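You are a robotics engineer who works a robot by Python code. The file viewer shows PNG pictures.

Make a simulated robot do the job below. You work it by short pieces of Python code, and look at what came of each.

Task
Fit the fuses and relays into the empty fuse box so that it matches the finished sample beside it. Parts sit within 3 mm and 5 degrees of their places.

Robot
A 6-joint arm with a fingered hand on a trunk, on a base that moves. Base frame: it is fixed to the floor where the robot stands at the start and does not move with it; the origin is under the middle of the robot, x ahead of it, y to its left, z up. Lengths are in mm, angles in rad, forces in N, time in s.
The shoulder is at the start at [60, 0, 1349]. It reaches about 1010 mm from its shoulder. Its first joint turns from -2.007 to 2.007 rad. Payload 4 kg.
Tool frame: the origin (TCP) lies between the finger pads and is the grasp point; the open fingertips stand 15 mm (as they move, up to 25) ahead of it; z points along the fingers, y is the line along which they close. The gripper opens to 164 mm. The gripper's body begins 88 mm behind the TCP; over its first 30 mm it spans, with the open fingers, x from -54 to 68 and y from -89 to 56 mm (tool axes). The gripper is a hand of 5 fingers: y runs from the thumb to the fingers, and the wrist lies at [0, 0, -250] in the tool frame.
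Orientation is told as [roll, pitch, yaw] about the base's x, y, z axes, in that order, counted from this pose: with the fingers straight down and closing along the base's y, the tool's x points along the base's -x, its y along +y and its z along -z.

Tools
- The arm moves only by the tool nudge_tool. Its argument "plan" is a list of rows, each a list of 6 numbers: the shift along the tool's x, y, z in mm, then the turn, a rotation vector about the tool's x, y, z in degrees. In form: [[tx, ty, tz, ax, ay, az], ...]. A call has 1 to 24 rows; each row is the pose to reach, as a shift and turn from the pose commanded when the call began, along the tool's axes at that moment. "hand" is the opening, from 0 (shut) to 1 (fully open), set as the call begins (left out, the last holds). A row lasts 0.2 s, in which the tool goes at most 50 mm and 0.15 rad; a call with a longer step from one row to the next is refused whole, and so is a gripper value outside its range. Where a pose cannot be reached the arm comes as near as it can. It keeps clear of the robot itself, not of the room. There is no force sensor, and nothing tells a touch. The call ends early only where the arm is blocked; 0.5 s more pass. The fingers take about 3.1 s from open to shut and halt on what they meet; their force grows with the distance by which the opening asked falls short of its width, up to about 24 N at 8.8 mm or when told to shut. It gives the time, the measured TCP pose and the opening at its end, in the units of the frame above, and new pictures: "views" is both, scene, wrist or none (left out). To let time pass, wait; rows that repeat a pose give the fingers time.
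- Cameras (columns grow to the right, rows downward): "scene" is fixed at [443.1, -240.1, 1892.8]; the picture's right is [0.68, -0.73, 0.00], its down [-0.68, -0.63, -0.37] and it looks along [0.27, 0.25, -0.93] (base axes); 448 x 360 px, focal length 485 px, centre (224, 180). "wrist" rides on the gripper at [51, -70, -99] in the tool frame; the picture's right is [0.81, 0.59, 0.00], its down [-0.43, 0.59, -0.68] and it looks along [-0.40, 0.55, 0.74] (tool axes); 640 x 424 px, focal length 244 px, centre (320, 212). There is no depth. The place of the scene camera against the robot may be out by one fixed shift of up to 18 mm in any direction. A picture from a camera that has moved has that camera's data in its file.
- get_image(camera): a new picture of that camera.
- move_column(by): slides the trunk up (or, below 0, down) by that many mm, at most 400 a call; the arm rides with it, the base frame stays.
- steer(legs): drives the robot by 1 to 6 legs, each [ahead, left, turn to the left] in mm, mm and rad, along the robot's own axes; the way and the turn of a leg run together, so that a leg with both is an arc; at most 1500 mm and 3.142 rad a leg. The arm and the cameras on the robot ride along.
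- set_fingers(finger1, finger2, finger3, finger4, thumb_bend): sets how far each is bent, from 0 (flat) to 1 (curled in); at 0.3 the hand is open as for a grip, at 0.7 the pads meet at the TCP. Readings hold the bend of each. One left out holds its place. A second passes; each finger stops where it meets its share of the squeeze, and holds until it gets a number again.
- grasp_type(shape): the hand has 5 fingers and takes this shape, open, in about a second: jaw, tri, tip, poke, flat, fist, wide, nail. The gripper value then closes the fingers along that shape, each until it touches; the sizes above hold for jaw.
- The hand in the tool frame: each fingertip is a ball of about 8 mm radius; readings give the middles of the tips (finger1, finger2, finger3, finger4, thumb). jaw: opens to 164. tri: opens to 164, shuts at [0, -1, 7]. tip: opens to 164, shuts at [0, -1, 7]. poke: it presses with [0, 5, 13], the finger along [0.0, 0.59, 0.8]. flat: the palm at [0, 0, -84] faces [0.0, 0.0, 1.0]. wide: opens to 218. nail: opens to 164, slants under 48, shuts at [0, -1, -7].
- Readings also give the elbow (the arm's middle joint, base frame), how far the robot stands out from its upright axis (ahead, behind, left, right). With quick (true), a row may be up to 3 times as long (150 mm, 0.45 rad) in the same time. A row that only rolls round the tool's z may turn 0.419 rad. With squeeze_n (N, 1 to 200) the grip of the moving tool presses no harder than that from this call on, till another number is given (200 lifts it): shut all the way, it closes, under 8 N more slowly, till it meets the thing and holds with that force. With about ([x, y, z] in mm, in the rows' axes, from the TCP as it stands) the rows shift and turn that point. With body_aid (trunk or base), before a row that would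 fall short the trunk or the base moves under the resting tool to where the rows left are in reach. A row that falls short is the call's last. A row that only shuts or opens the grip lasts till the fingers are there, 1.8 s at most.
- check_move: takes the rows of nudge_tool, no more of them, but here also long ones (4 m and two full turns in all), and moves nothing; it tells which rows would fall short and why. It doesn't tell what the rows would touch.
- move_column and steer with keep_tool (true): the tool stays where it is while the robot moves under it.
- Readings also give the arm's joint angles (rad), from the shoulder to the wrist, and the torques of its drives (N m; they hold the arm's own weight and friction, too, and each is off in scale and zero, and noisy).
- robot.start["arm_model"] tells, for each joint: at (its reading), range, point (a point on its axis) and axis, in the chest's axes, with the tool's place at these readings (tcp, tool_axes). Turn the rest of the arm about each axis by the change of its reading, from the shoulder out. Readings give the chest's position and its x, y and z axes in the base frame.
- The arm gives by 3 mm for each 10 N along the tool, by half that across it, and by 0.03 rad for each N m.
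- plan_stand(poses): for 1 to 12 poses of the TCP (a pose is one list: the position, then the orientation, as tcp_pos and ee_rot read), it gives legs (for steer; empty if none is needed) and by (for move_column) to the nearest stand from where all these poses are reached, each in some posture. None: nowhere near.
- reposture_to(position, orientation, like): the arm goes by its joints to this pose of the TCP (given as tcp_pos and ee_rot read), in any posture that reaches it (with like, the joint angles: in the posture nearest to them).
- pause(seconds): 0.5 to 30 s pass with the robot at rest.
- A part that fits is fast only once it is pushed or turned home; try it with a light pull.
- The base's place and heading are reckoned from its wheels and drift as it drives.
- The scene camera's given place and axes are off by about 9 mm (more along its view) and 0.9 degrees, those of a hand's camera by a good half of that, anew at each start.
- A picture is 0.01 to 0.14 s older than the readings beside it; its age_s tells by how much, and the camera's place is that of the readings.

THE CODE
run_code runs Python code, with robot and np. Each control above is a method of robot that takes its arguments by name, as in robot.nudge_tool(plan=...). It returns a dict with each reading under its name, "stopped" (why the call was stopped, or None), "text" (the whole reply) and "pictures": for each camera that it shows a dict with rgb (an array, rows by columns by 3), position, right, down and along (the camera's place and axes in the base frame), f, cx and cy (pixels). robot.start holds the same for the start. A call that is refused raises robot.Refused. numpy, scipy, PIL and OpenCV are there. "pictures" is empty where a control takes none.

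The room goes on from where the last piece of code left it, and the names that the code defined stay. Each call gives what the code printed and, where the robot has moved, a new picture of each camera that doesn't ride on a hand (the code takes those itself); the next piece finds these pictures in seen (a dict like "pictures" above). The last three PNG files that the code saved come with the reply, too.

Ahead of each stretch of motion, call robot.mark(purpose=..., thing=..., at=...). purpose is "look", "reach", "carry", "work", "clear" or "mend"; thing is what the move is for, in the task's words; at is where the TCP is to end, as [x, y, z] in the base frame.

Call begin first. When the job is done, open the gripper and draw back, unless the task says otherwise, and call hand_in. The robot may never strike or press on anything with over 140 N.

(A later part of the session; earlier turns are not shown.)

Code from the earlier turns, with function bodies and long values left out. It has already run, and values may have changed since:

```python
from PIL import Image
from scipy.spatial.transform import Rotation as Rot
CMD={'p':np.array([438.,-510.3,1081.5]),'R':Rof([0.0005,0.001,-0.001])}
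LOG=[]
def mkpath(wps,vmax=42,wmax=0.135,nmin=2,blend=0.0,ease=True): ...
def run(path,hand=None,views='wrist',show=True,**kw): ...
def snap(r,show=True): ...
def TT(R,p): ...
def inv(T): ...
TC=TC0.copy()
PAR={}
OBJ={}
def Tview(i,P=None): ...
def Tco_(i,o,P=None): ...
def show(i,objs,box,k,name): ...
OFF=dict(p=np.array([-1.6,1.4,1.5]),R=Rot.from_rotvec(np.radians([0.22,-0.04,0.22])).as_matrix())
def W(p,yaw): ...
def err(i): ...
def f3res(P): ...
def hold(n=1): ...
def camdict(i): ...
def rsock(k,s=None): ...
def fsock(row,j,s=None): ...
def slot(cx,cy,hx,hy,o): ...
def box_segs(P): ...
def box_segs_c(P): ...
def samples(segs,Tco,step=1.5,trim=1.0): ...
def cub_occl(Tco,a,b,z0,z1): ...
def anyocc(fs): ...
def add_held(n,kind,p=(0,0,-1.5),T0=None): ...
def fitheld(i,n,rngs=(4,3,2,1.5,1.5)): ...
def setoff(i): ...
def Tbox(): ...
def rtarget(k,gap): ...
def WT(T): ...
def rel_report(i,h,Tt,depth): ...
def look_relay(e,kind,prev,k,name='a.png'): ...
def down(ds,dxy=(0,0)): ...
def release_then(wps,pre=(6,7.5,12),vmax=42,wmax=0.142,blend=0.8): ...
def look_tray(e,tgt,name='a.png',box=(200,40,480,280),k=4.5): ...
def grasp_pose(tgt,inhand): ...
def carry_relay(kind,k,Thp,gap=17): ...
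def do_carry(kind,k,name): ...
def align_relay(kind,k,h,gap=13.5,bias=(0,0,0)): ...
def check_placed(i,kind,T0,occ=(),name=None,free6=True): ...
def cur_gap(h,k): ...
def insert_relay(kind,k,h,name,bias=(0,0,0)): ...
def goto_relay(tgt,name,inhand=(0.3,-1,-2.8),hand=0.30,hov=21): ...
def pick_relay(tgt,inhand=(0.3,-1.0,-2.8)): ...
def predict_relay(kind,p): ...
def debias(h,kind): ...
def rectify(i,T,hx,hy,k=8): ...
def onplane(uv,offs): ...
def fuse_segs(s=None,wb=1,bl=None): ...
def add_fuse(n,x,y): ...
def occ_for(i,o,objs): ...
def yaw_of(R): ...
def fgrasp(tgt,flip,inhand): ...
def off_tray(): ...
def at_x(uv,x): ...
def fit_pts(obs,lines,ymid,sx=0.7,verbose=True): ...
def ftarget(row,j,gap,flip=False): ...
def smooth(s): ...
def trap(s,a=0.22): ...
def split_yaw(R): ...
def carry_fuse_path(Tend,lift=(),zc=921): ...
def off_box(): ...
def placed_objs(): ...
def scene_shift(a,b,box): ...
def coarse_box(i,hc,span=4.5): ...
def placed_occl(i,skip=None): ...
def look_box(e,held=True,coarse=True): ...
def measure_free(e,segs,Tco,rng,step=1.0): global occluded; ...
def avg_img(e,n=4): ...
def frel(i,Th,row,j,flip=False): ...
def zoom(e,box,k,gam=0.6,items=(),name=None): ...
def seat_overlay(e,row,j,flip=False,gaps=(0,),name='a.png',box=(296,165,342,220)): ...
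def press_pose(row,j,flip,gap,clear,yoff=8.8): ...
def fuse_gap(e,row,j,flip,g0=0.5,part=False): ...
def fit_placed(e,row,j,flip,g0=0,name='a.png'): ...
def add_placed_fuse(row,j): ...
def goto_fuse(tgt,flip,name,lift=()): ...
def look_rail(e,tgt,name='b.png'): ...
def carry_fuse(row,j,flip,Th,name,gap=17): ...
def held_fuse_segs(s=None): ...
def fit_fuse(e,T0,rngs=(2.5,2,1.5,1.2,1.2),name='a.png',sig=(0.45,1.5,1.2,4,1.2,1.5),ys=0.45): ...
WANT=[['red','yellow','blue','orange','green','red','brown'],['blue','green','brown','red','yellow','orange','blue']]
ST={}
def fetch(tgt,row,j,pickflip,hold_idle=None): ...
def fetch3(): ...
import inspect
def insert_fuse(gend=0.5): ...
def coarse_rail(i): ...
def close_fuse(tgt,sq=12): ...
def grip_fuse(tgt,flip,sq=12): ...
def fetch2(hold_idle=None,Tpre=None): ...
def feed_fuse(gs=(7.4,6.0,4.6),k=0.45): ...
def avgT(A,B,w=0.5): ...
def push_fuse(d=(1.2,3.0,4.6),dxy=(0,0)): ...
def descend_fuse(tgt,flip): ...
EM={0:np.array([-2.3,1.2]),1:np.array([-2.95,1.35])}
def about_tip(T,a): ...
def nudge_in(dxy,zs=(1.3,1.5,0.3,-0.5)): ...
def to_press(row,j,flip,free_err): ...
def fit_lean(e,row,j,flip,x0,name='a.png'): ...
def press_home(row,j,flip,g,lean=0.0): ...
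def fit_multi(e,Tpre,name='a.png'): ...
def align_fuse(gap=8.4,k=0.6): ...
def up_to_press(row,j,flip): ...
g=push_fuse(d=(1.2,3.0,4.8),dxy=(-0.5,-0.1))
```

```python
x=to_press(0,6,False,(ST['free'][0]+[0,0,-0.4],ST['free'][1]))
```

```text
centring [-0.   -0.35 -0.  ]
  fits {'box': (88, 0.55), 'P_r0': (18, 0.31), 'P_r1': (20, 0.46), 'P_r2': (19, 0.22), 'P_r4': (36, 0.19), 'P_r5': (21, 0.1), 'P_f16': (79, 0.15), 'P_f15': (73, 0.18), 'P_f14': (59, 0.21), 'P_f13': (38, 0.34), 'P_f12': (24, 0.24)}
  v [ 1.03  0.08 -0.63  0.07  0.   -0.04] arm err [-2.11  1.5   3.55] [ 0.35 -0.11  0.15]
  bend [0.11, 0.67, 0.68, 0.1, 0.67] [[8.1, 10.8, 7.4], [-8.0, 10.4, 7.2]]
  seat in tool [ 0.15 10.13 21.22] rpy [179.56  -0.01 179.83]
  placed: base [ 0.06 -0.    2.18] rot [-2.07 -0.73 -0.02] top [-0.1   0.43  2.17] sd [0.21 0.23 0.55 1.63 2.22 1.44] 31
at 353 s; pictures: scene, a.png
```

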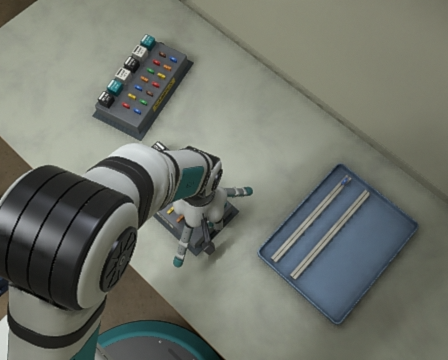

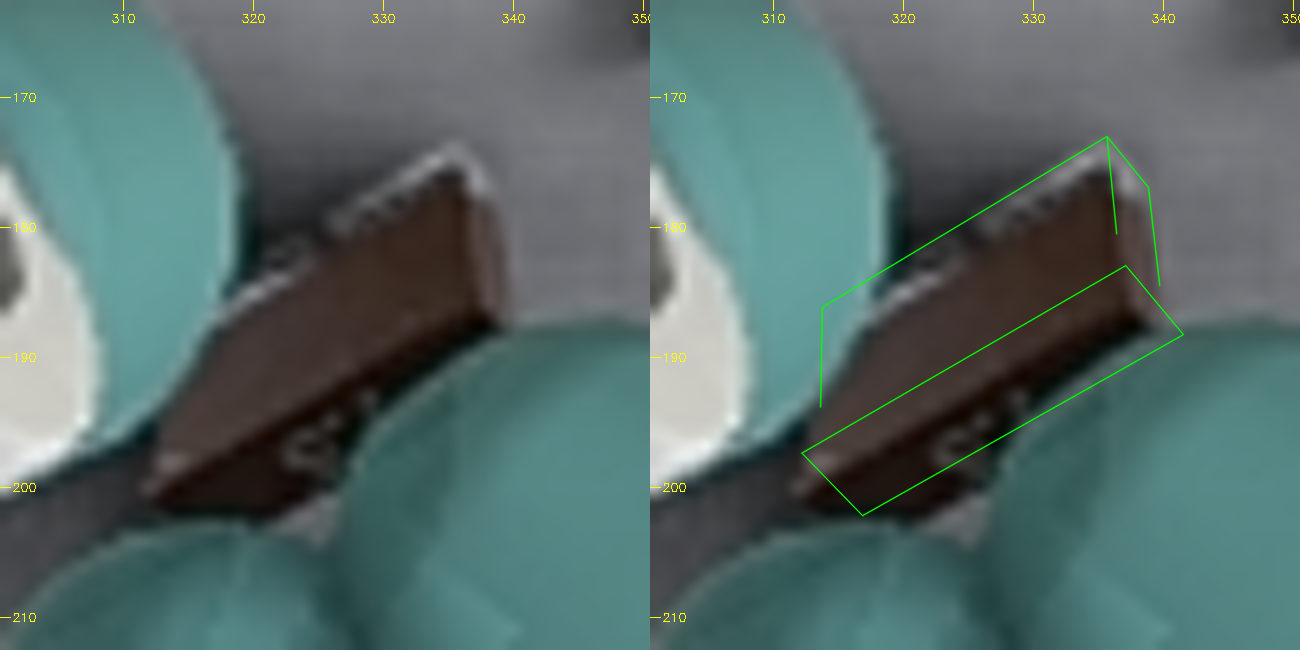

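```python
press_home(0,6,False,3)
```

```text
fits {'box': (79, 0.31), 'P_r0': (18, 0.26), 'P_r1': (20, 0.44), 'P_r2': (15, 0.22), 'P_r4': (38, 0.14), 'P_r5': (16, 0.09), 'P_f16': (84, 0.15), 'P_f15': (76, 0.19), 'P_f14': (53, 0.23), 'P_f03': (6, 0.04), 'P_f13': (32, 0.34), 'P_f12': (30, 0.35)}
  v [-0.41 -0.25 -0.24  0.04  0.07 -0.01] arm err [-2.04  2.42  9.03] [ 0.29 -0.38  0.04]
  pressed: tool over box 24.29 tips [[7.2, 9.0, 4.4], [-8.1, 8.2, 5.1]] tau [-10.84, -3.88] gap [-0.02  0.02 -0.21]
at 354 s; pictures: scene, b.png
```

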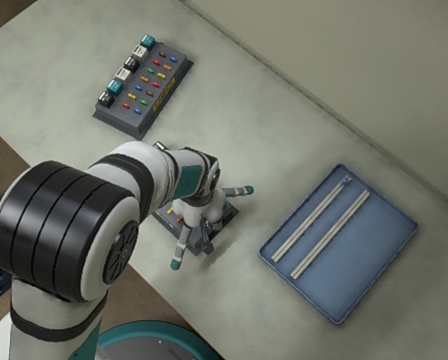

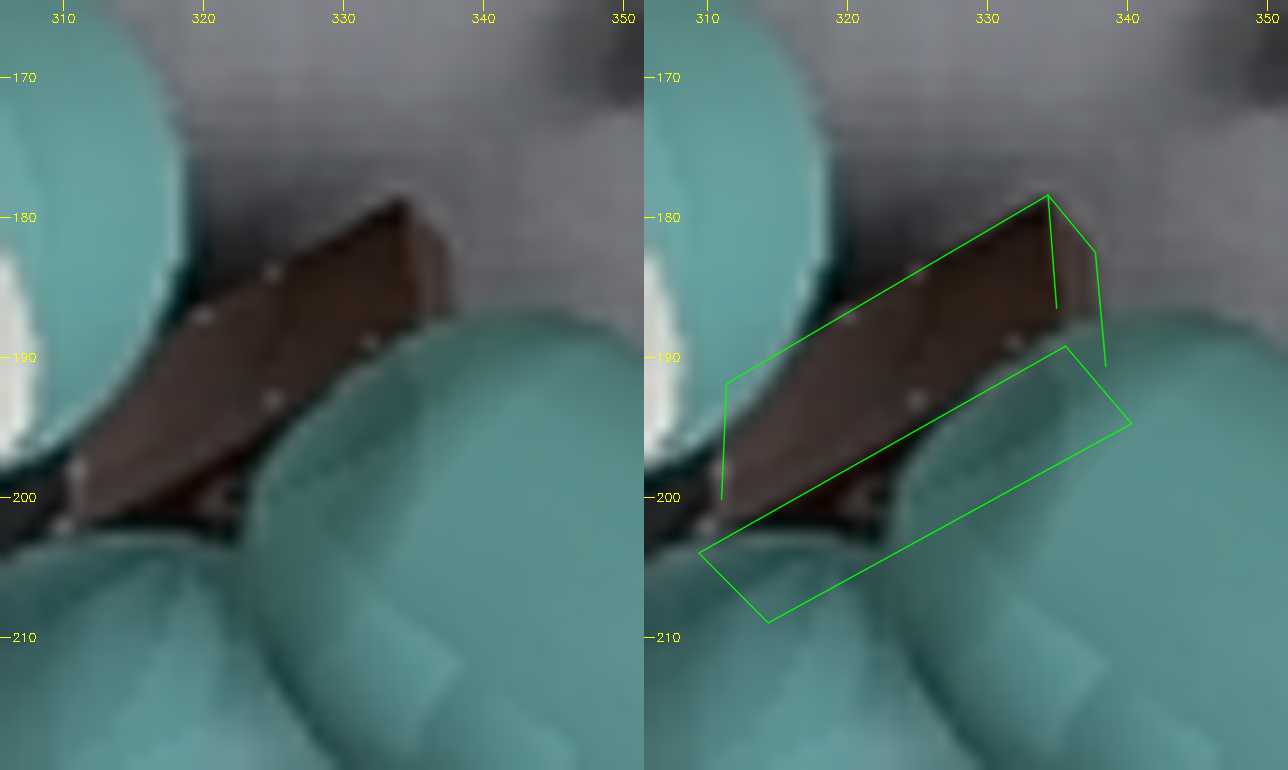

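```python
add_placed_fuse(0,6)
ok=fetch('f1_6',1,0,False);print(ok)
```

```text
#176 cmd [ 944.32 -166.54  866.47]
t 357.8 stop None tcp [941.3, -165.6, 869.9] rot [0.003, 0.0, -0.014] w 17.3
  tips [[112.9, -36.3, -10.9], [10.0, 14.1, 6.8], [-10.0, 14.0, 7.0], [-111.2, -35.7, -9.0], [-0.4, -17.0, 6.8]] bend [0.0, 0.65, 0.66, 0.0, 0.66]
  q [0.035, 1.189, 0.0, 0.946, 0.003, 1.005, -1.592] tau [0.72, -28.57, -2.37, -9.01, 0.12, 0.05, 0.1] chest [177.5, -141.5, 1208.7] base [173.7, -143.3, 0.002]
15
  fits {'f1_6': (51, 0.19), 'r1': (121, 0.1), 'r2': (99, 0.17)}
  v [-1.43 -3.45  1.   -0.01 -0.06 -0.11] arm err [-1.65 -1.23  3.99] [ 0.18 -0.03  0.15]
  target in tool [ 0.59  0.38 20.69] rpy [179.87  -0.07 179.95]
  fits {'f1_6': (79, 0.2), 'r1': (114, 0.11), 'r2': (48, 0.17)}
  v [-1.22 -1.79 -0.14 -0.01 -0.02 -0.09] arm err [-1.5  -0.41  3.19] [ 0.31 -0.13  0.04]
  target in tool [ 0.03 -0.43  1.6 ] rpy [179.86  -0.11 179.89]
  tips [[104.3, -34.1, -2.1], [6.1, 8.3, 6.9], [-5.9, 8.0, 7.1], [-101.1, -32.9, -0.7], [-0.3, -6.8, 6.1]]
  held [-0.09  1.28  0.45] rpy [172.92  -0.15 179.74] sd [0.23 0.32 0.44 1.79 0.92 1.25] n 35 med 0.1 ymid 0.68 0.15 tip [-0.05 -1.   18.81]
#180 cmd [619.86 185.   889.47]
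t 366.9 stop None tcp [616.2, 186.9, 893.5] rot [0.014, -0.003, 3.129] w 101.2
  tips [[110.1, -36.8, -10.6], [6.1, 8.3, 6.9], [-5.9, 8.0, 7.1], [-116.6, -37.8, -14.2], [0.4, -7.2, 5.1]] bend [0.0, 0.69, 0.69, 0.0, 0.69]
  q [-0.712, 0.668, 0.0, 1.892, -0.012, 0.59, 2.306] tau [0.61, -20.94, -1.86, -6.47, -0.01, 0.09, 0.06] chest [176.8, -138.6, 1209.0] base [173.8, -143.3, 0.002]
  fits {'box': (171, 0.27), 'P_r0': (81, 0.13), 'P_f00': (85, 0.21), 'P_f01': (77, 0.23), 'P_f02': (63, 0.2), 'P_f03': (41, 0.21), 'P_f04': (34, 0.17), 'P_f05': (22, 0.14), 'P_f06': (8, 0.51)}
  v [ 0.21 -0.53 -1.03 -0.05  0.03  0.1 ] arm err [-3.14  1.26  4.38] [0.26 0.21 0.25]
  held [0.21 1.11 0.17] rpy [ 173.94   -0.19 -179.96] sd [0.23 0.32 0.45 1.59 0.93 1.25] n 36 med 0.17 ymid 0.48 0.03 tip [ 0.27 -0.84 18.56]
  fuse vs seat: top [ 0.35 -0.62 13.56] blades [ 0.35 -2.32 13.64] rpy [-5.27 -0.02 -0.04]
True
at 367 s; pictures: scene, b.png, c.png, a.png
```

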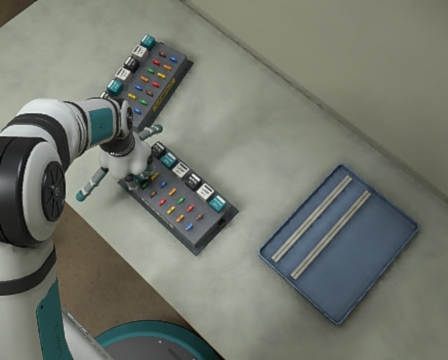

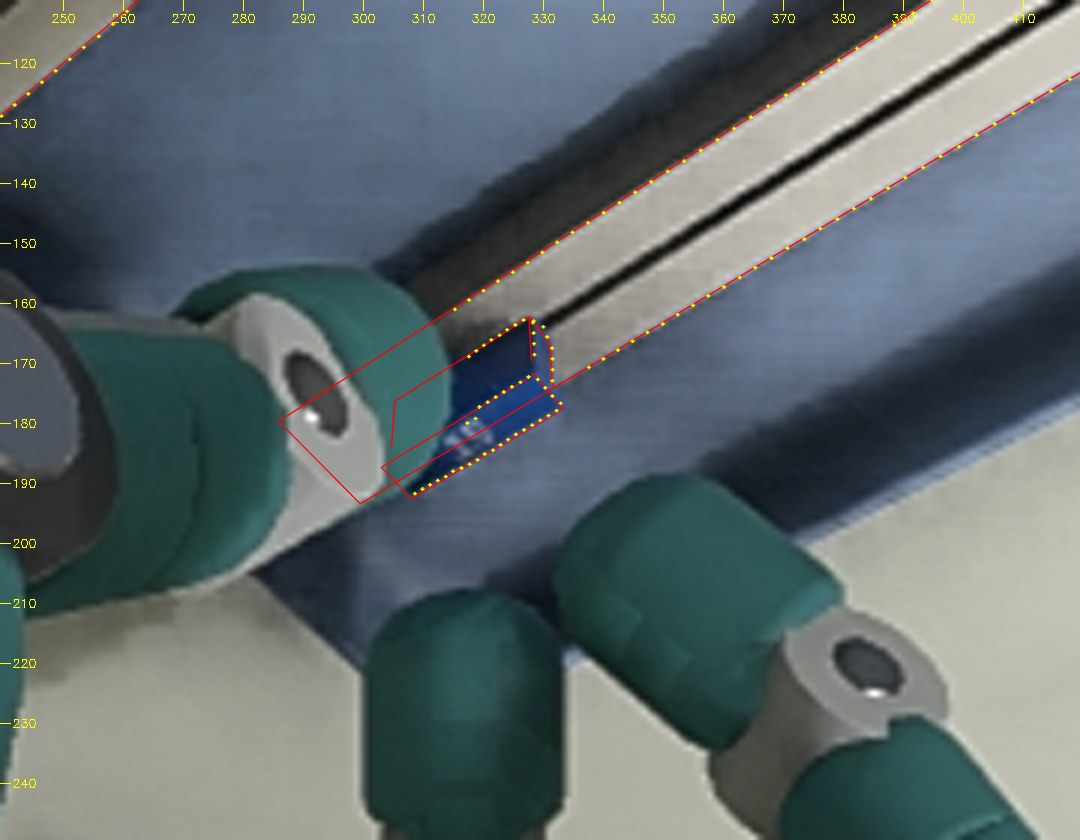

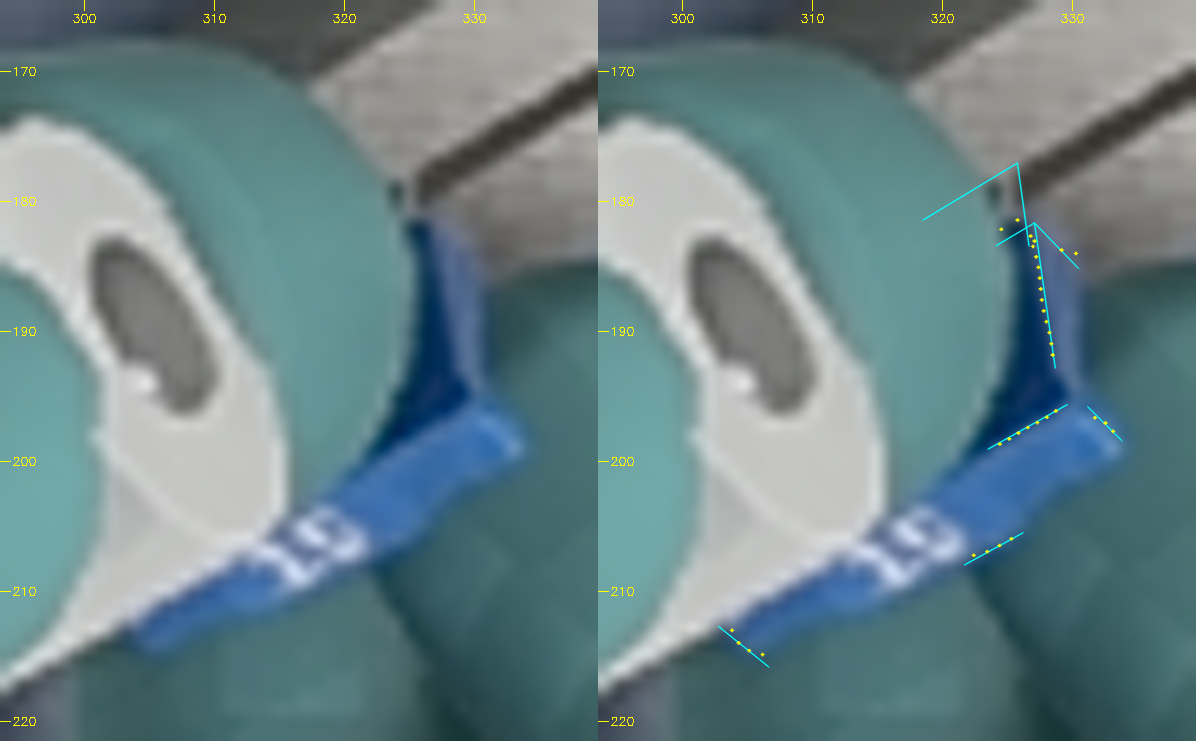

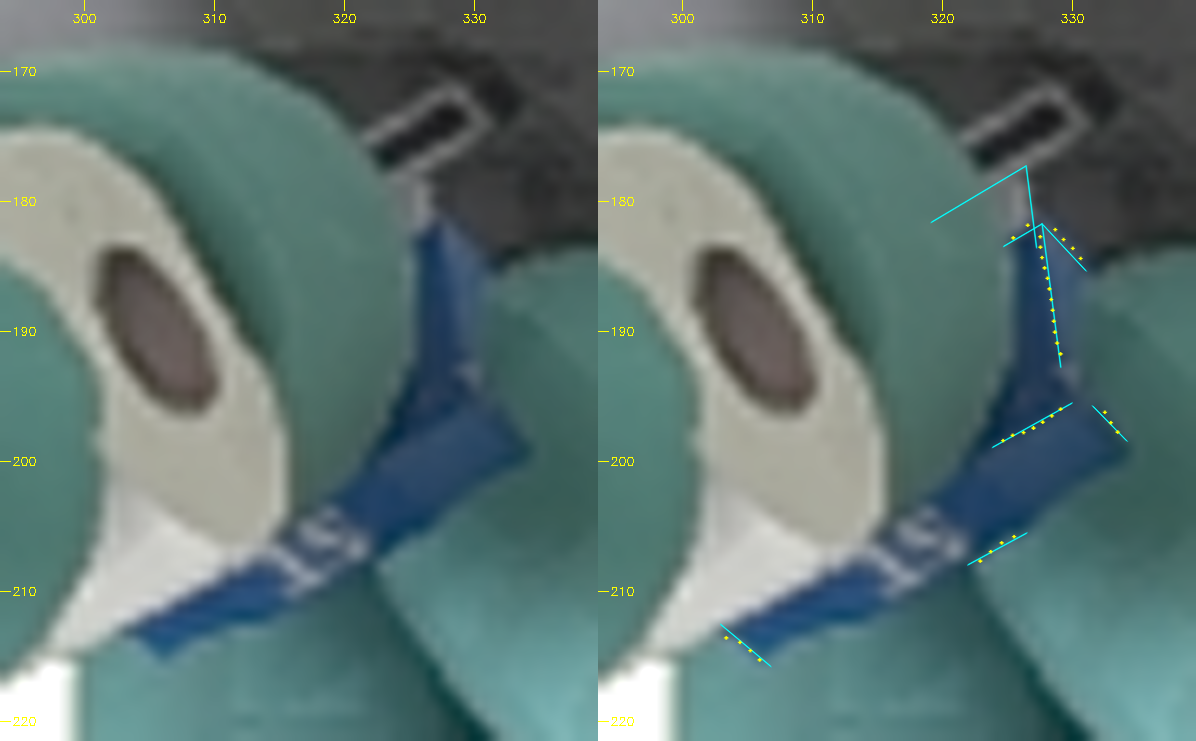

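```python
Ttrue=ST['Th'].copy();ST['Th']=about_tip(Ttrue,1.0);EM[1]=np.array([-3.25,1.0])
row,j,flip=1,0,True
setoff(LOG[-1]['i']);OFF['p'][:2]=EM[row]+0.5*(OFF['p'][:2]-EM[row]);OFF['p'][2]=3.0+0.4*(OFF['p'][2]-3.0)
e=run(mkpath([WT(ftarget(row,j,8.5,flip)@inv(ST['Th']))],wmax=0.06,nmin=3),show=False);look_box(e)
frel(e['i'],Ttrue,row,j,flip)
T=fit_fuse(e,Ttrue,rngs=(1.2,0.9,0.8));frel(e['i'],T,row,j,flip);print(e['r']['fingertips'])
b=(314,166,338,200);C=inv(Tview(e['i'])@TC)@ftarget(row,j,(inv(ftarget(row,j,0,flip))@Tview(e['i'])@ST['Th'])[2,3],flip)
Image.fromarray(np.hstack([zoom(e,b,24,.6),zoom(e,b,24,.6,[(fuse_segs(bl=PAR['bl']),C,(0,255,0)),(OBJ['box']['segs'](PAR),Tco_(e['i'],'box'),(255,0,0))])])).save('b.png')
```

```text
fits {'box': (152, 0.21), 'P_r0': (49, 0.2), 'P_f00': (90, 0.24), 'P_f01': (80, 0.28), 'P_f02': (65, 0.22), 'P_f03': (46, 0.17), 'P_f04': (26, 0.3), 'P_f05': (25, 0.23), 'P_f06': (13, 0.2)}
  v [ 0.45 -0.31 -0.37  0.06  0.02  0.07] arm err [-3.75  0.7   2.98] [-0.05  0.05  0.26]
  fuse vs seat: top [0.55 0.76 7.93] blades [0.5  0.54 7.93] rpy [-0.7   0.17  0.01]
  held [0.37 0.98 0.07] rpy [174.18  -0.07 179.54] sd [0.23 0.36 0.42 1.53 0.92 1.26] n 36 med 0.17 ymid 0.48 0.15 tip [ 0.38 -0.9  18.48]
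  fuse vs seat: top [0.39 0.61 8.02] blades [0.39 0.47 8.02] rpy [-0.45 -0.    0.51]
[[110.1, -36.8, -10.6], [6.1, 8.3, 6.9], [-5.9, 8.0, 7.1], [-116.6, -37.8, -14.2], [0.4, -7.2, 5.1]]
at 368 s; pictures: scene, a.png, b.png
```

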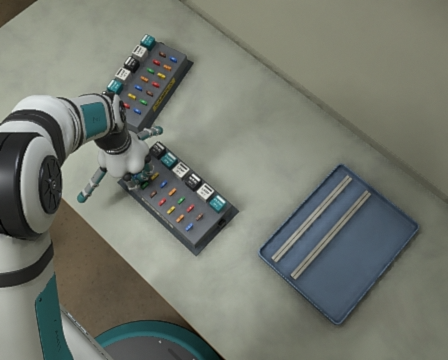

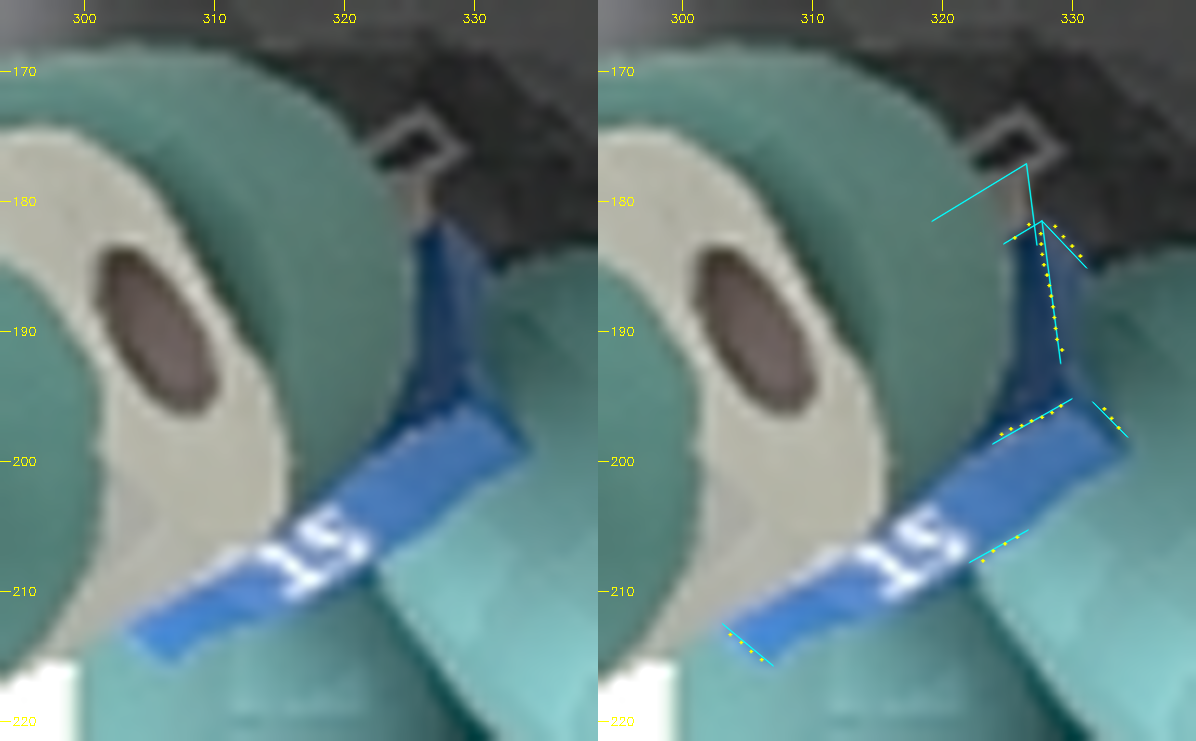

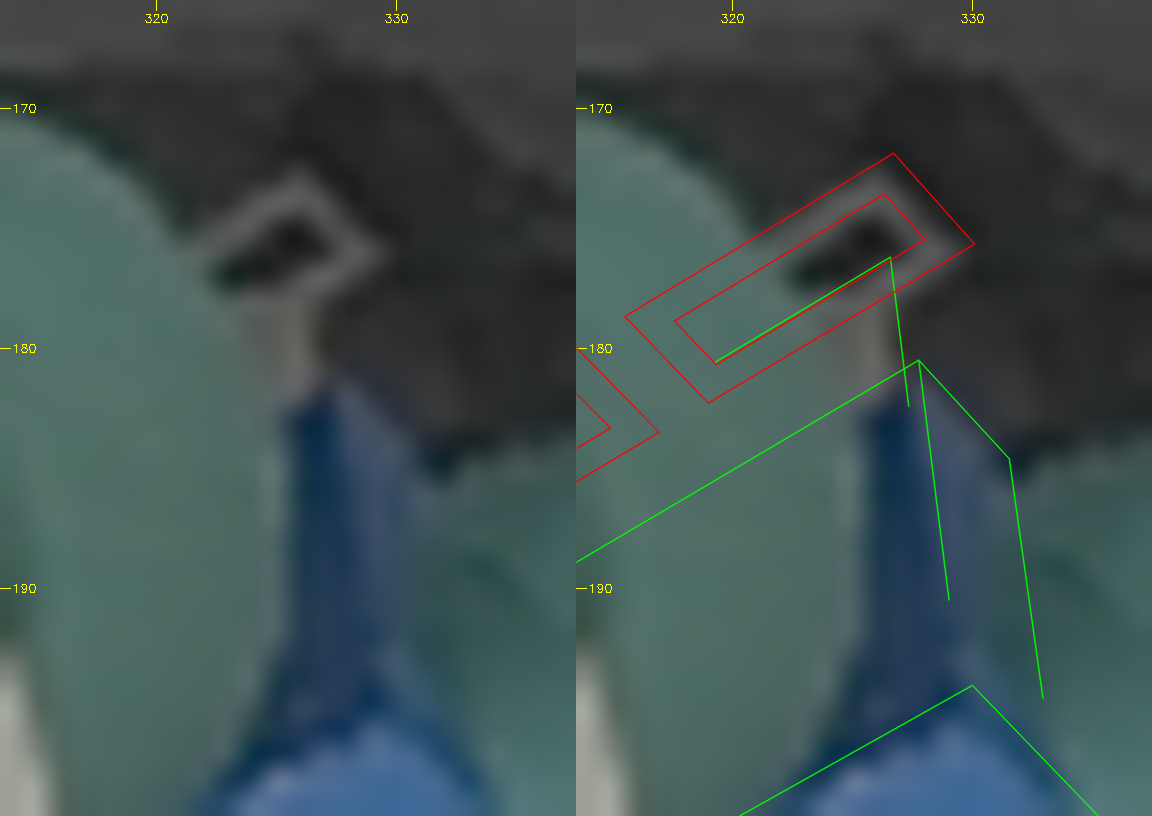

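```python
ST['Th']=about_tip(avgT(Ttrue,T,0.5),0.8);ST['Th'][0,3]+=0.2
g=feed_fuse(gs=(7.5,6.1,4.5),k=0.85);print(g)
```

```text
fits {'box': (144, 0.14), 'P_r0': (43, 0.14), 'P_f00': (92, 0.25), 'P_f01': (81, 0.24), 'P_f02': (62, 0.19), 'P_f03': (43, 0.14), 'P_f04': (27, 0.25), 'P_f05': (24, 0.23), 'P_f06': (7, 0.22)}
  v [ 0.01  0.69 -1.07  0.01 -0.    0.03] arm err [-3.91  0.56  4.25] [ 0.08 -0.06  0.2 ]
  fed: tool over box 17.69 tips [[110.1, -36.8, -10.6], [6.1, 8.3, 6.9], [-5.9, 8.0, 7.1], [-116.6, -37.8, -14.2], [0.4, -7.2, 5.1]] tau [-21.18, -7.01] [-19.6, -6.26]
  fuse vs seat: top [0.24 0.18 5.76] blades [0.2  0.14 5.77] rpy [-0.13  0.11 -0.07]
  held [ 0.45  0.76 -0.43] rpy [176.9   -0.64 179.49] sd [0.25 0.36 0.43 1.5  0.94 1.3 ] n 36 med 0.19 ymid 0.48 0.08 tip [ 0.64 -0.24 18.05]
  fuse vs seat: top [0.28 0.11 6.28] blades [0.09 0.73 6.29] rpy [1.9  0.58 0.28]
6.0230058845811545
at 369 s; pictures: scene, b.png
```

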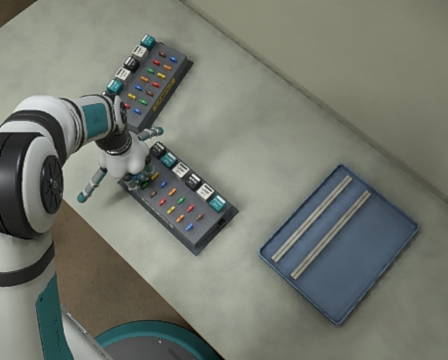

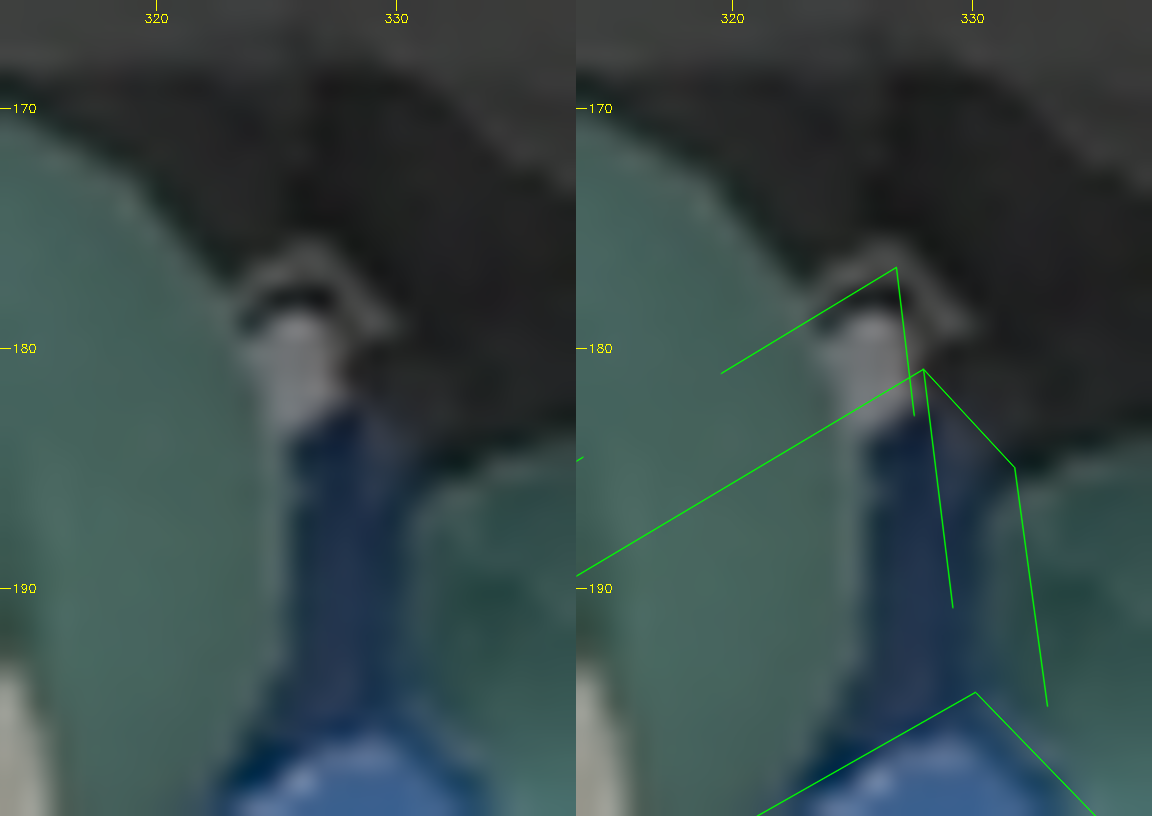

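```python
g=push_fuse(d=(1.3,3.3,5.2),dxy=(-0.1,0.25));print(g)
```

```text
fits {'box': (140, 0.14), 'P_r0': (13, 0.06), 'P_f00': (94, 0.24), 'P_f01': (79, 0.26), 'P_f02': (58, 0.21), 'P_f03': (39, 0.18), 'P_f04': (26, 0.26), 'P_f12': (6, 0.2), 'P_f05': (21, 0.22), 'P_f06': (7, 0.26)}
  v [ 0.23  0.51 -0.56 -0.03 -0.01  0.02] arm err [-3.91  0.82  6.16] [ 0.03 -0.04  0.2 ]
  pushed: tool over box 14.4 tips [[110.1, -36.8, -10.6], [6.1, 8.3, 6.9], [-5.9, 8.0, 7.1], [-117.0, -37.5, -15.3], [0.4, -7.2, 5.1]] tau [-17.6, -6.21]
  held [ 0.63  0.91 -1.63] rpy [177.36  -0.3  179.66] sd [0.23 0.35 0.42 1.49 0.86 1.26] n 36 med 0.12 ymid 0.48 -0.06 tip [ 0.73  0.06 16.85]
  fuse vs seat: top [ 0.19 -0.35  4.2 ] blades [0.11 0.43 4.22] rpy [2.42 0.24 0.09]
4.201833125232055
at 370 s; pictures: scene, c.png
```

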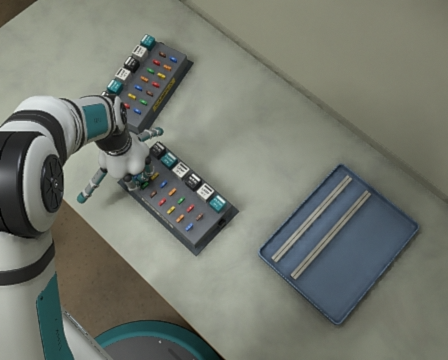

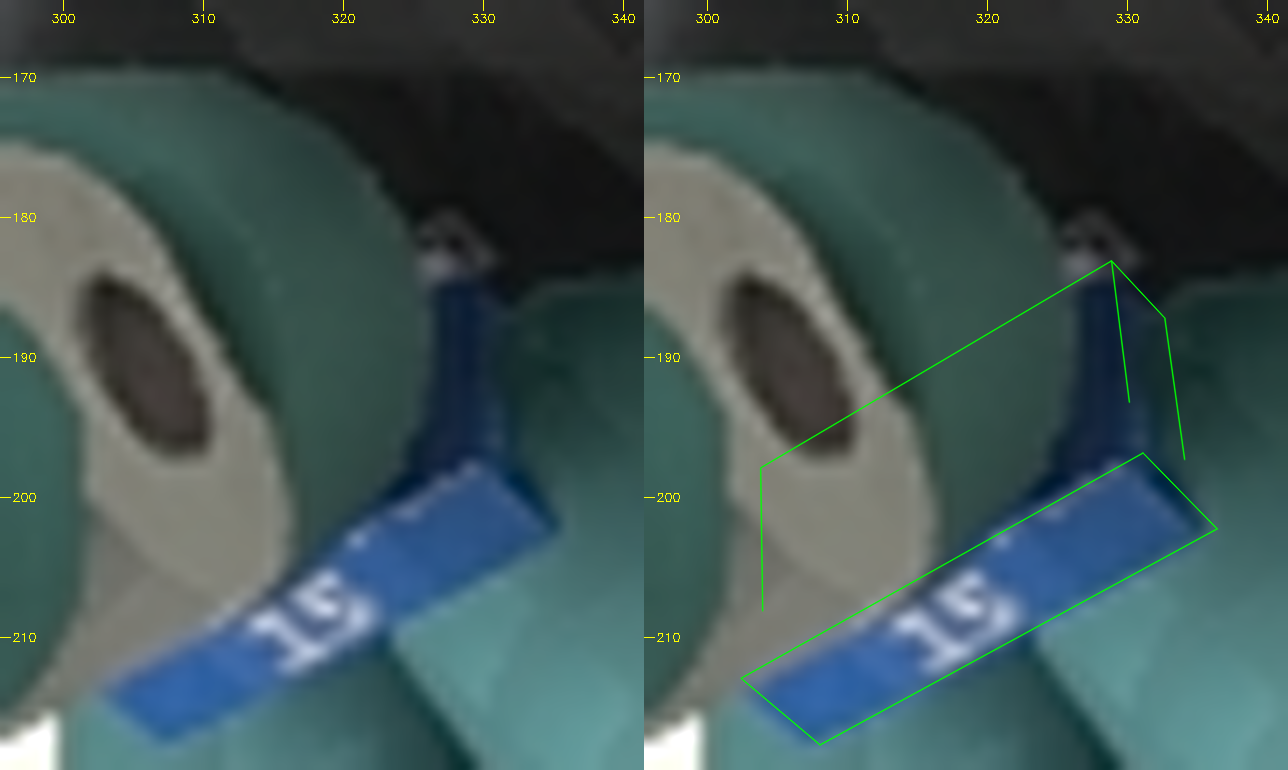

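```python
x=to_press(1,0,True,ST['free'])
```

```text
centring [-0.02 -1.17  0.  ]
  fits {'box': (132, 0.24), 'P_r0': (66, 0.11), 'P_f00': (79, 0.22), 'P_f01': (72, 0.19), 'P_f02': (56, 0.22), 'P_f03': (35, 0.14), 'P_f04': (26, 0.26), 'P_f05': (18, 0.19)}
  v [-0.14 -0.7  -0.46 -0.01  0.02  0.02] arm err [-3.94  0.97  2.95] [-0.1   0.02  0.43]
  bend [0.0, 0.67, 0.67, 0.0, 0.68] [[8.4, 13.0, 6.6], [-8.5, 10.7, 7.3]]
  seat in tool [ 0.23 10.71 21.08] rpy [ 179.95    0.03 -179.84]
  placed: base [ 0.05 -0.03  2.23] rot [-9.27 -1.49  1.19] top [-0.27  1.88  2.07] sd [0.21 0.23 0.52 1.71 2.18 1.47] 41
at 371 s; pictures: scene, a.png
```

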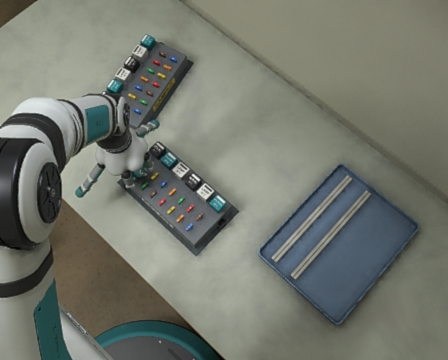

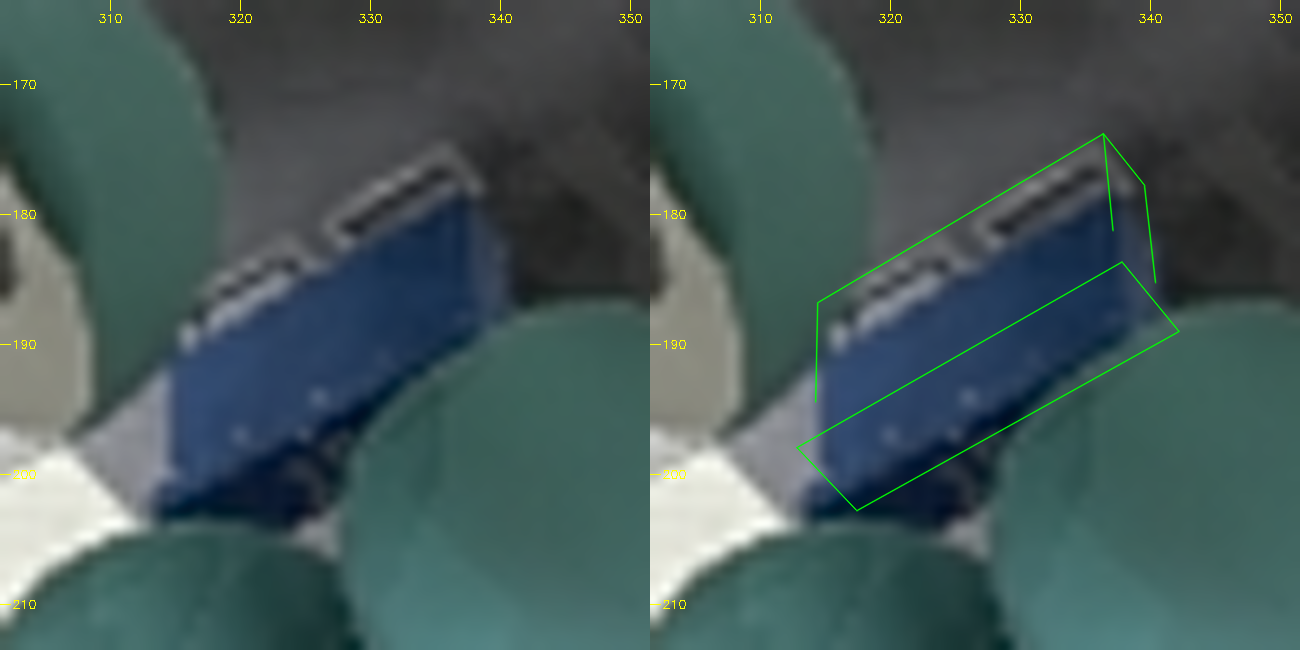

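```python
press_home(1,0,True,4.7,lean=0.6)
```

```text
fits {'box': (132, 0.1), 'P_r0': (52, 0.08), 'P_f00': (83, 0.2), 'P_f01': (71, 0.21), 'P_f02': (48, 0.17), 'P_f03': (30, 0.18), 'P_f04': (28, 0.26)}
  v [-0.36  0.14  0.37  0.02  0.03  0.03] arm err [-2.99  1.86  9.32] [-0.18 -0.07  0.13]
  pressed: tool over box 25.16 tips [[7.2, 9.3, 6.3], [-6.6, 8.8, 5.3]] tau [-14.62, -4.06] gap [ 0.03 -0.01 -0.44]
at 373 s; pictures: scene, b.png
```

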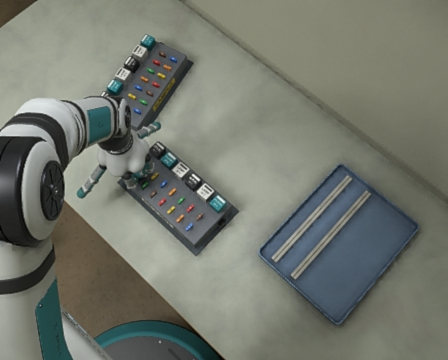

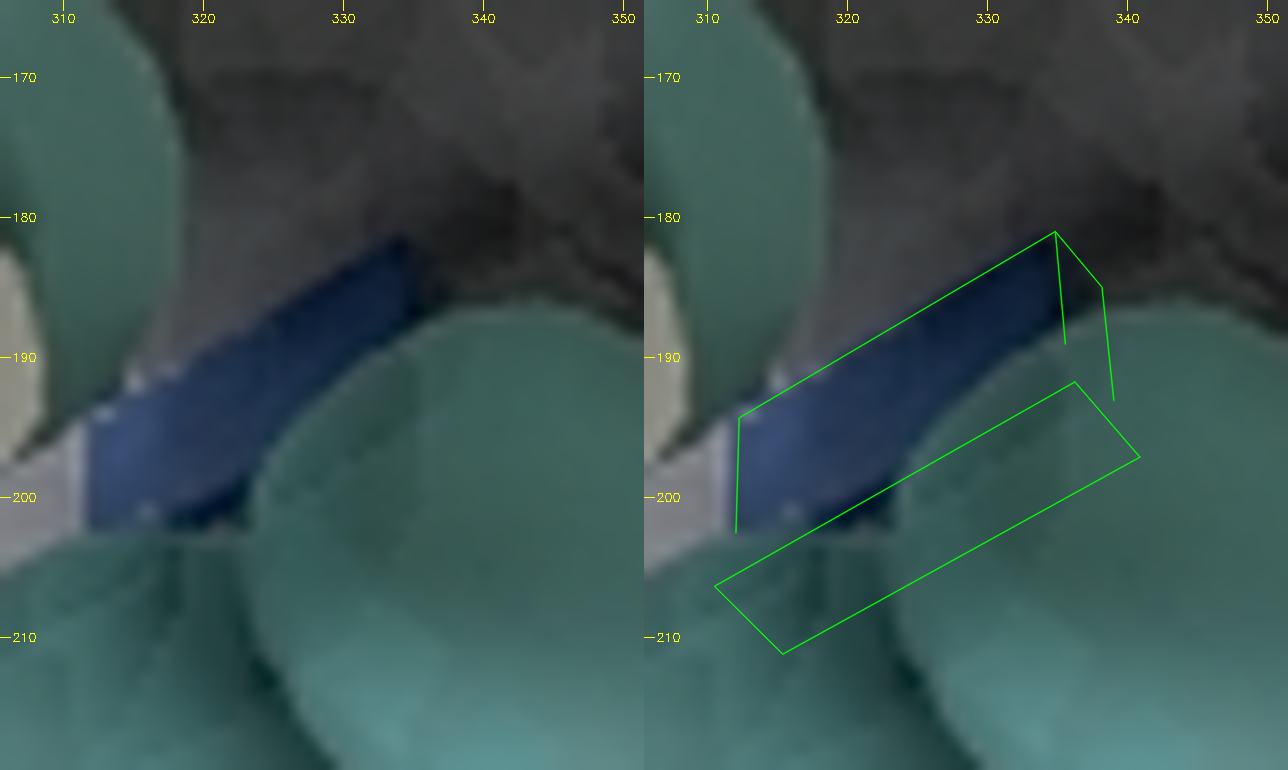

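```python
add_placed_fuse(1,0)
robot.mark(purpose='clear',thing='fuse box',at=[640,190,1015])
p0=CMD['p'].copy();R_0=CMD['R'].copy();pe=np.array([643.,189.,1012.])
path=[(p0+[0,0,8],R_0),(p0+[0,0,24],R_0)]+[(p0+[0,0,24]+(pe-p0-[0,0,24])*np.array([s*s,s*s,s]),R_0) for s in (0.22,0.46,0.68,0.85,0.96,1.0)]
e=run(path,hand=1.0)
Image.fromarray(e['pic']['rgb']).resize((1280,848),Image.BICUBIC).save('a.png')
```

```text
#186 cmd [ 643.  189. 1012.]
t 375.4 stop None tcp [639.0, 189.6, 1014.7] rot [0.0, 0.0, 3.126] w 128.6
  tips [[113.0, -37.0, -11.5], [44.2, 61.0, 7.3], [-44.6, 61.1, 6.8], [-111.8, -35.8, -10.8], [0.3, -75.9, 7.7]] bend [0.0, 0.37, 0.37, 0.0, 0.39]
  q [-0.684, 0.464, 0.0, 1.838, 0.002, 0.838, 2.272] tau [0.8, -18.71, -2.37, -8.59, 0.02, -0.09, 0.2] chest [177.3, -139.2, 1209.3] base [173.7, -143.3, 0.002]
at 376 s; pictures: scene, a.png
```

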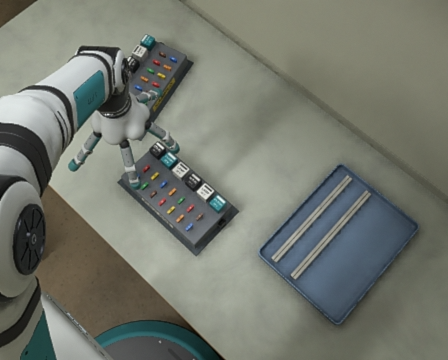

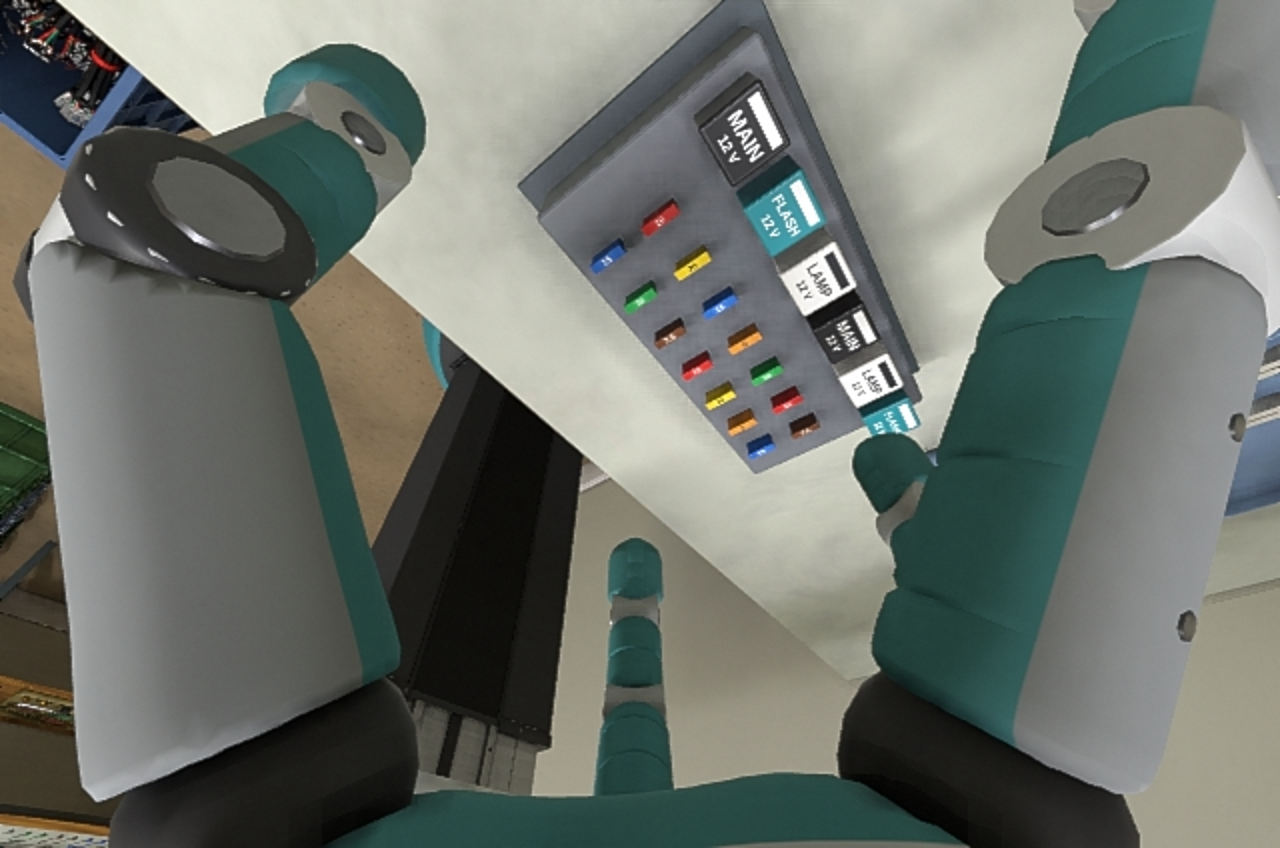

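```python
e=snap(robot.pause(seconds=0.5),False) if False else LOG[-1]
e['pic']=robot.get_image(camera='wrist')['pictures']['wrist'];e.pop('im',None)
try: avg_img(e)
except Exception as ex: print('avg',ex)
look_box(e,held=False);i=e['i']
show(i,placed_objs(),(270,20,480,240),5,'a.png')
for row in (0,1):
    for j in range(7):
        r=check_placed(i,'fuse',ftarget(row,j,0,False))
        print(row,j,WANT[row][j],None if r is None else (np.round(r[0],1),np.round(r[1],1),r[2]))
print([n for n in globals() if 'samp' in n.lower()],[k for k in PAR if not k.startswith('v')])
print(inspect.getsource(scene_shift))
```

```text
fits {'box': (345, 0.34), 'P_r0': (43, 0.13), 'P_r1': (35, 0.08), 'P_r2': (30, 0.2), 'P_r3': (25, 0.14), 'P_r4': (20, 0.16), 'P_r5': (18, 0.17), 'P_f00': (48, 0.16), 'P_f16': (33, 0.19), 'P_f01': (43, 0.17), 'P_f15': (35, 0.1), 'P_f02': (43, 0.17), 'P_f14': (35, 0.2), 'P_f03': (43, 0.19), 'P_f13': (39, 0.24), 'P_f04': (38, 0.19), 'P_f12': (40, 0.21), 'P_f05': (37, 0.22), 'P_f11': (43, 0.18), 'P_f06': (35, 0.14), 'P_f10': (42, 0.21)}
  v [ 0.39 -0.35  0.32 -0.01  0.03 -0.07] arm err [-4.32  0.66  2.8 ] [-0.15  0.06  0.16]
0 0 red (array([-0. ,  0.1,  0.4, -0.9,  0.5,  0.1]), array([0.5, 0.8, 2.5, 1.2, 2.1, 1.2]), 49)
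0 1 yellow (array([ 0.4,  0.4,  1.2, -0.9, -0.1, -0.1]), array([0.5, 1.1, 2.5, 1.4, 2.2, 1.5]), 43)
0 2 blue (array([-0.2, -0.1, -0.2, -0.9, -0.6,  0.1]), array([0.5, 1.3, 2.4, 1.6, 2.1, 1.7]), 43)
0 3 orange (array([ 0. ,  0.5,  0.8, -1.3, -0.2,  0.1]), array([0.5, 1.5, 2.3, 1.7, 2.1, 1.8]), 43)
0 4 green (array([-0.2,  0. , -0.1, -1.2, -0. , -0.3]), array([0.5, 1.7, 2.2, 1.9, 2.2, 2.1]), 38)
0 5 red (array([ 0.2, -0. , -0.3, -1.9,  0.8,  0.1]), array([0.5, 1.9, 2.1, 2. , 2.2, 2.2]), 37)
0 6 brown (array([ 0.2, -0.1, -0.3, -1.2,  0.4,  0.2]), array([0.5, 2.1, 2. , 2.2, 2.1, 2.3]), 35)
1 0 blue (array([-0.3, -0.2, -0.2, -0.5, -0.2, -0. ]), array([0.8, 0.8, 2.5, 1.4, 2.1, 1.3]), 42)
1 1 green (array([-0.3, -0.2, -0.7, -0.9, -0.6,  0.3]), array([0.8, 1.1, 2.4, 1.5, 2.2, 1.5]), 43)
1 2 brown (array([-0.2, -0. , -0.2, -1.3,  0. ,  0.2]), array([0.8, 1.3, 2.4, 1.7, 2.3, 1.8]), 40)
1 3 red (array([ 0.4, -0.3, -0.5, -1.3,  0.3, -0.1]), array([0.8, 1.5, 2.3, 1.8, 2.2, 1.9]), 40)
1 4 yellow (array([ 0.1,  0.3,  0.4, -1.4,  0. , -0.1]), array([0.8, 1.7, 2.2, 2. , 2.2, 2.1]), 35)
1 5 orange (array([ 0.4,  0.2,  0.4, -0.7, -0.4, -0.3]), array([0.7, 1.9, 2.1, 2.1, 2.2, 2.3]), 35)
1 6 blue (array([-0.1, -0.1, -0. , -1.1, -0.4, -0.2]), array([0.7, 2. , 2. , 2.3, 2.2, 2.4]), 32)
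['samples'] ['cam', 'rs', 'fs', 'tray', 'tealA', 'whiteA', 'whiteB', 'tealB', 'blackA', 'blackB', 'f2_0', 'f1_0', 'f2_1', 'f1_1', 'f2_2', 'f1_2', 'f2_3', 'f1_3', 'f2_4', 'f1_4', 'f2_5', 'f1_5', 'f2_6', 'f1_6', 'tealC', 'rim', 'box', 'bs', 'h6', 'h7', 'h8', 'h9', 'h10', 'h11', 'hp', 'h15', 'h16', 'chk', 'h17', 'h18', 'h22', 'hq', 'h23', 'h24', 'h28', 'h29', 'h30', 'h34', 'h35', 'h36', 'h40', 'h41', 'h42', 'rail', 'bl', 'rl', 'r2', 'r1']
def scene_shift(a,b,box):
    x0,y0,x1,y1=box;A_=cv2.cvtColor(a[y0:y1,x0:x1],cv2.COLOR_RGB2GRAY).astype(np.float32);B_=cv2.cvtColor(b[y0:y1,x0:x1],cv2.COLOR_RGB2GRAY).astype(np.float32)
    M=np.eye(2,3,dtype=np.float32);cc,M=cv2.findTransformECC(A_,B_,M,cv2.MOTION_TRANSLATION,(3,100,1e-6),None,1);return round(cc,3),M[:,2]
at 376 s; pictures: a.png
```

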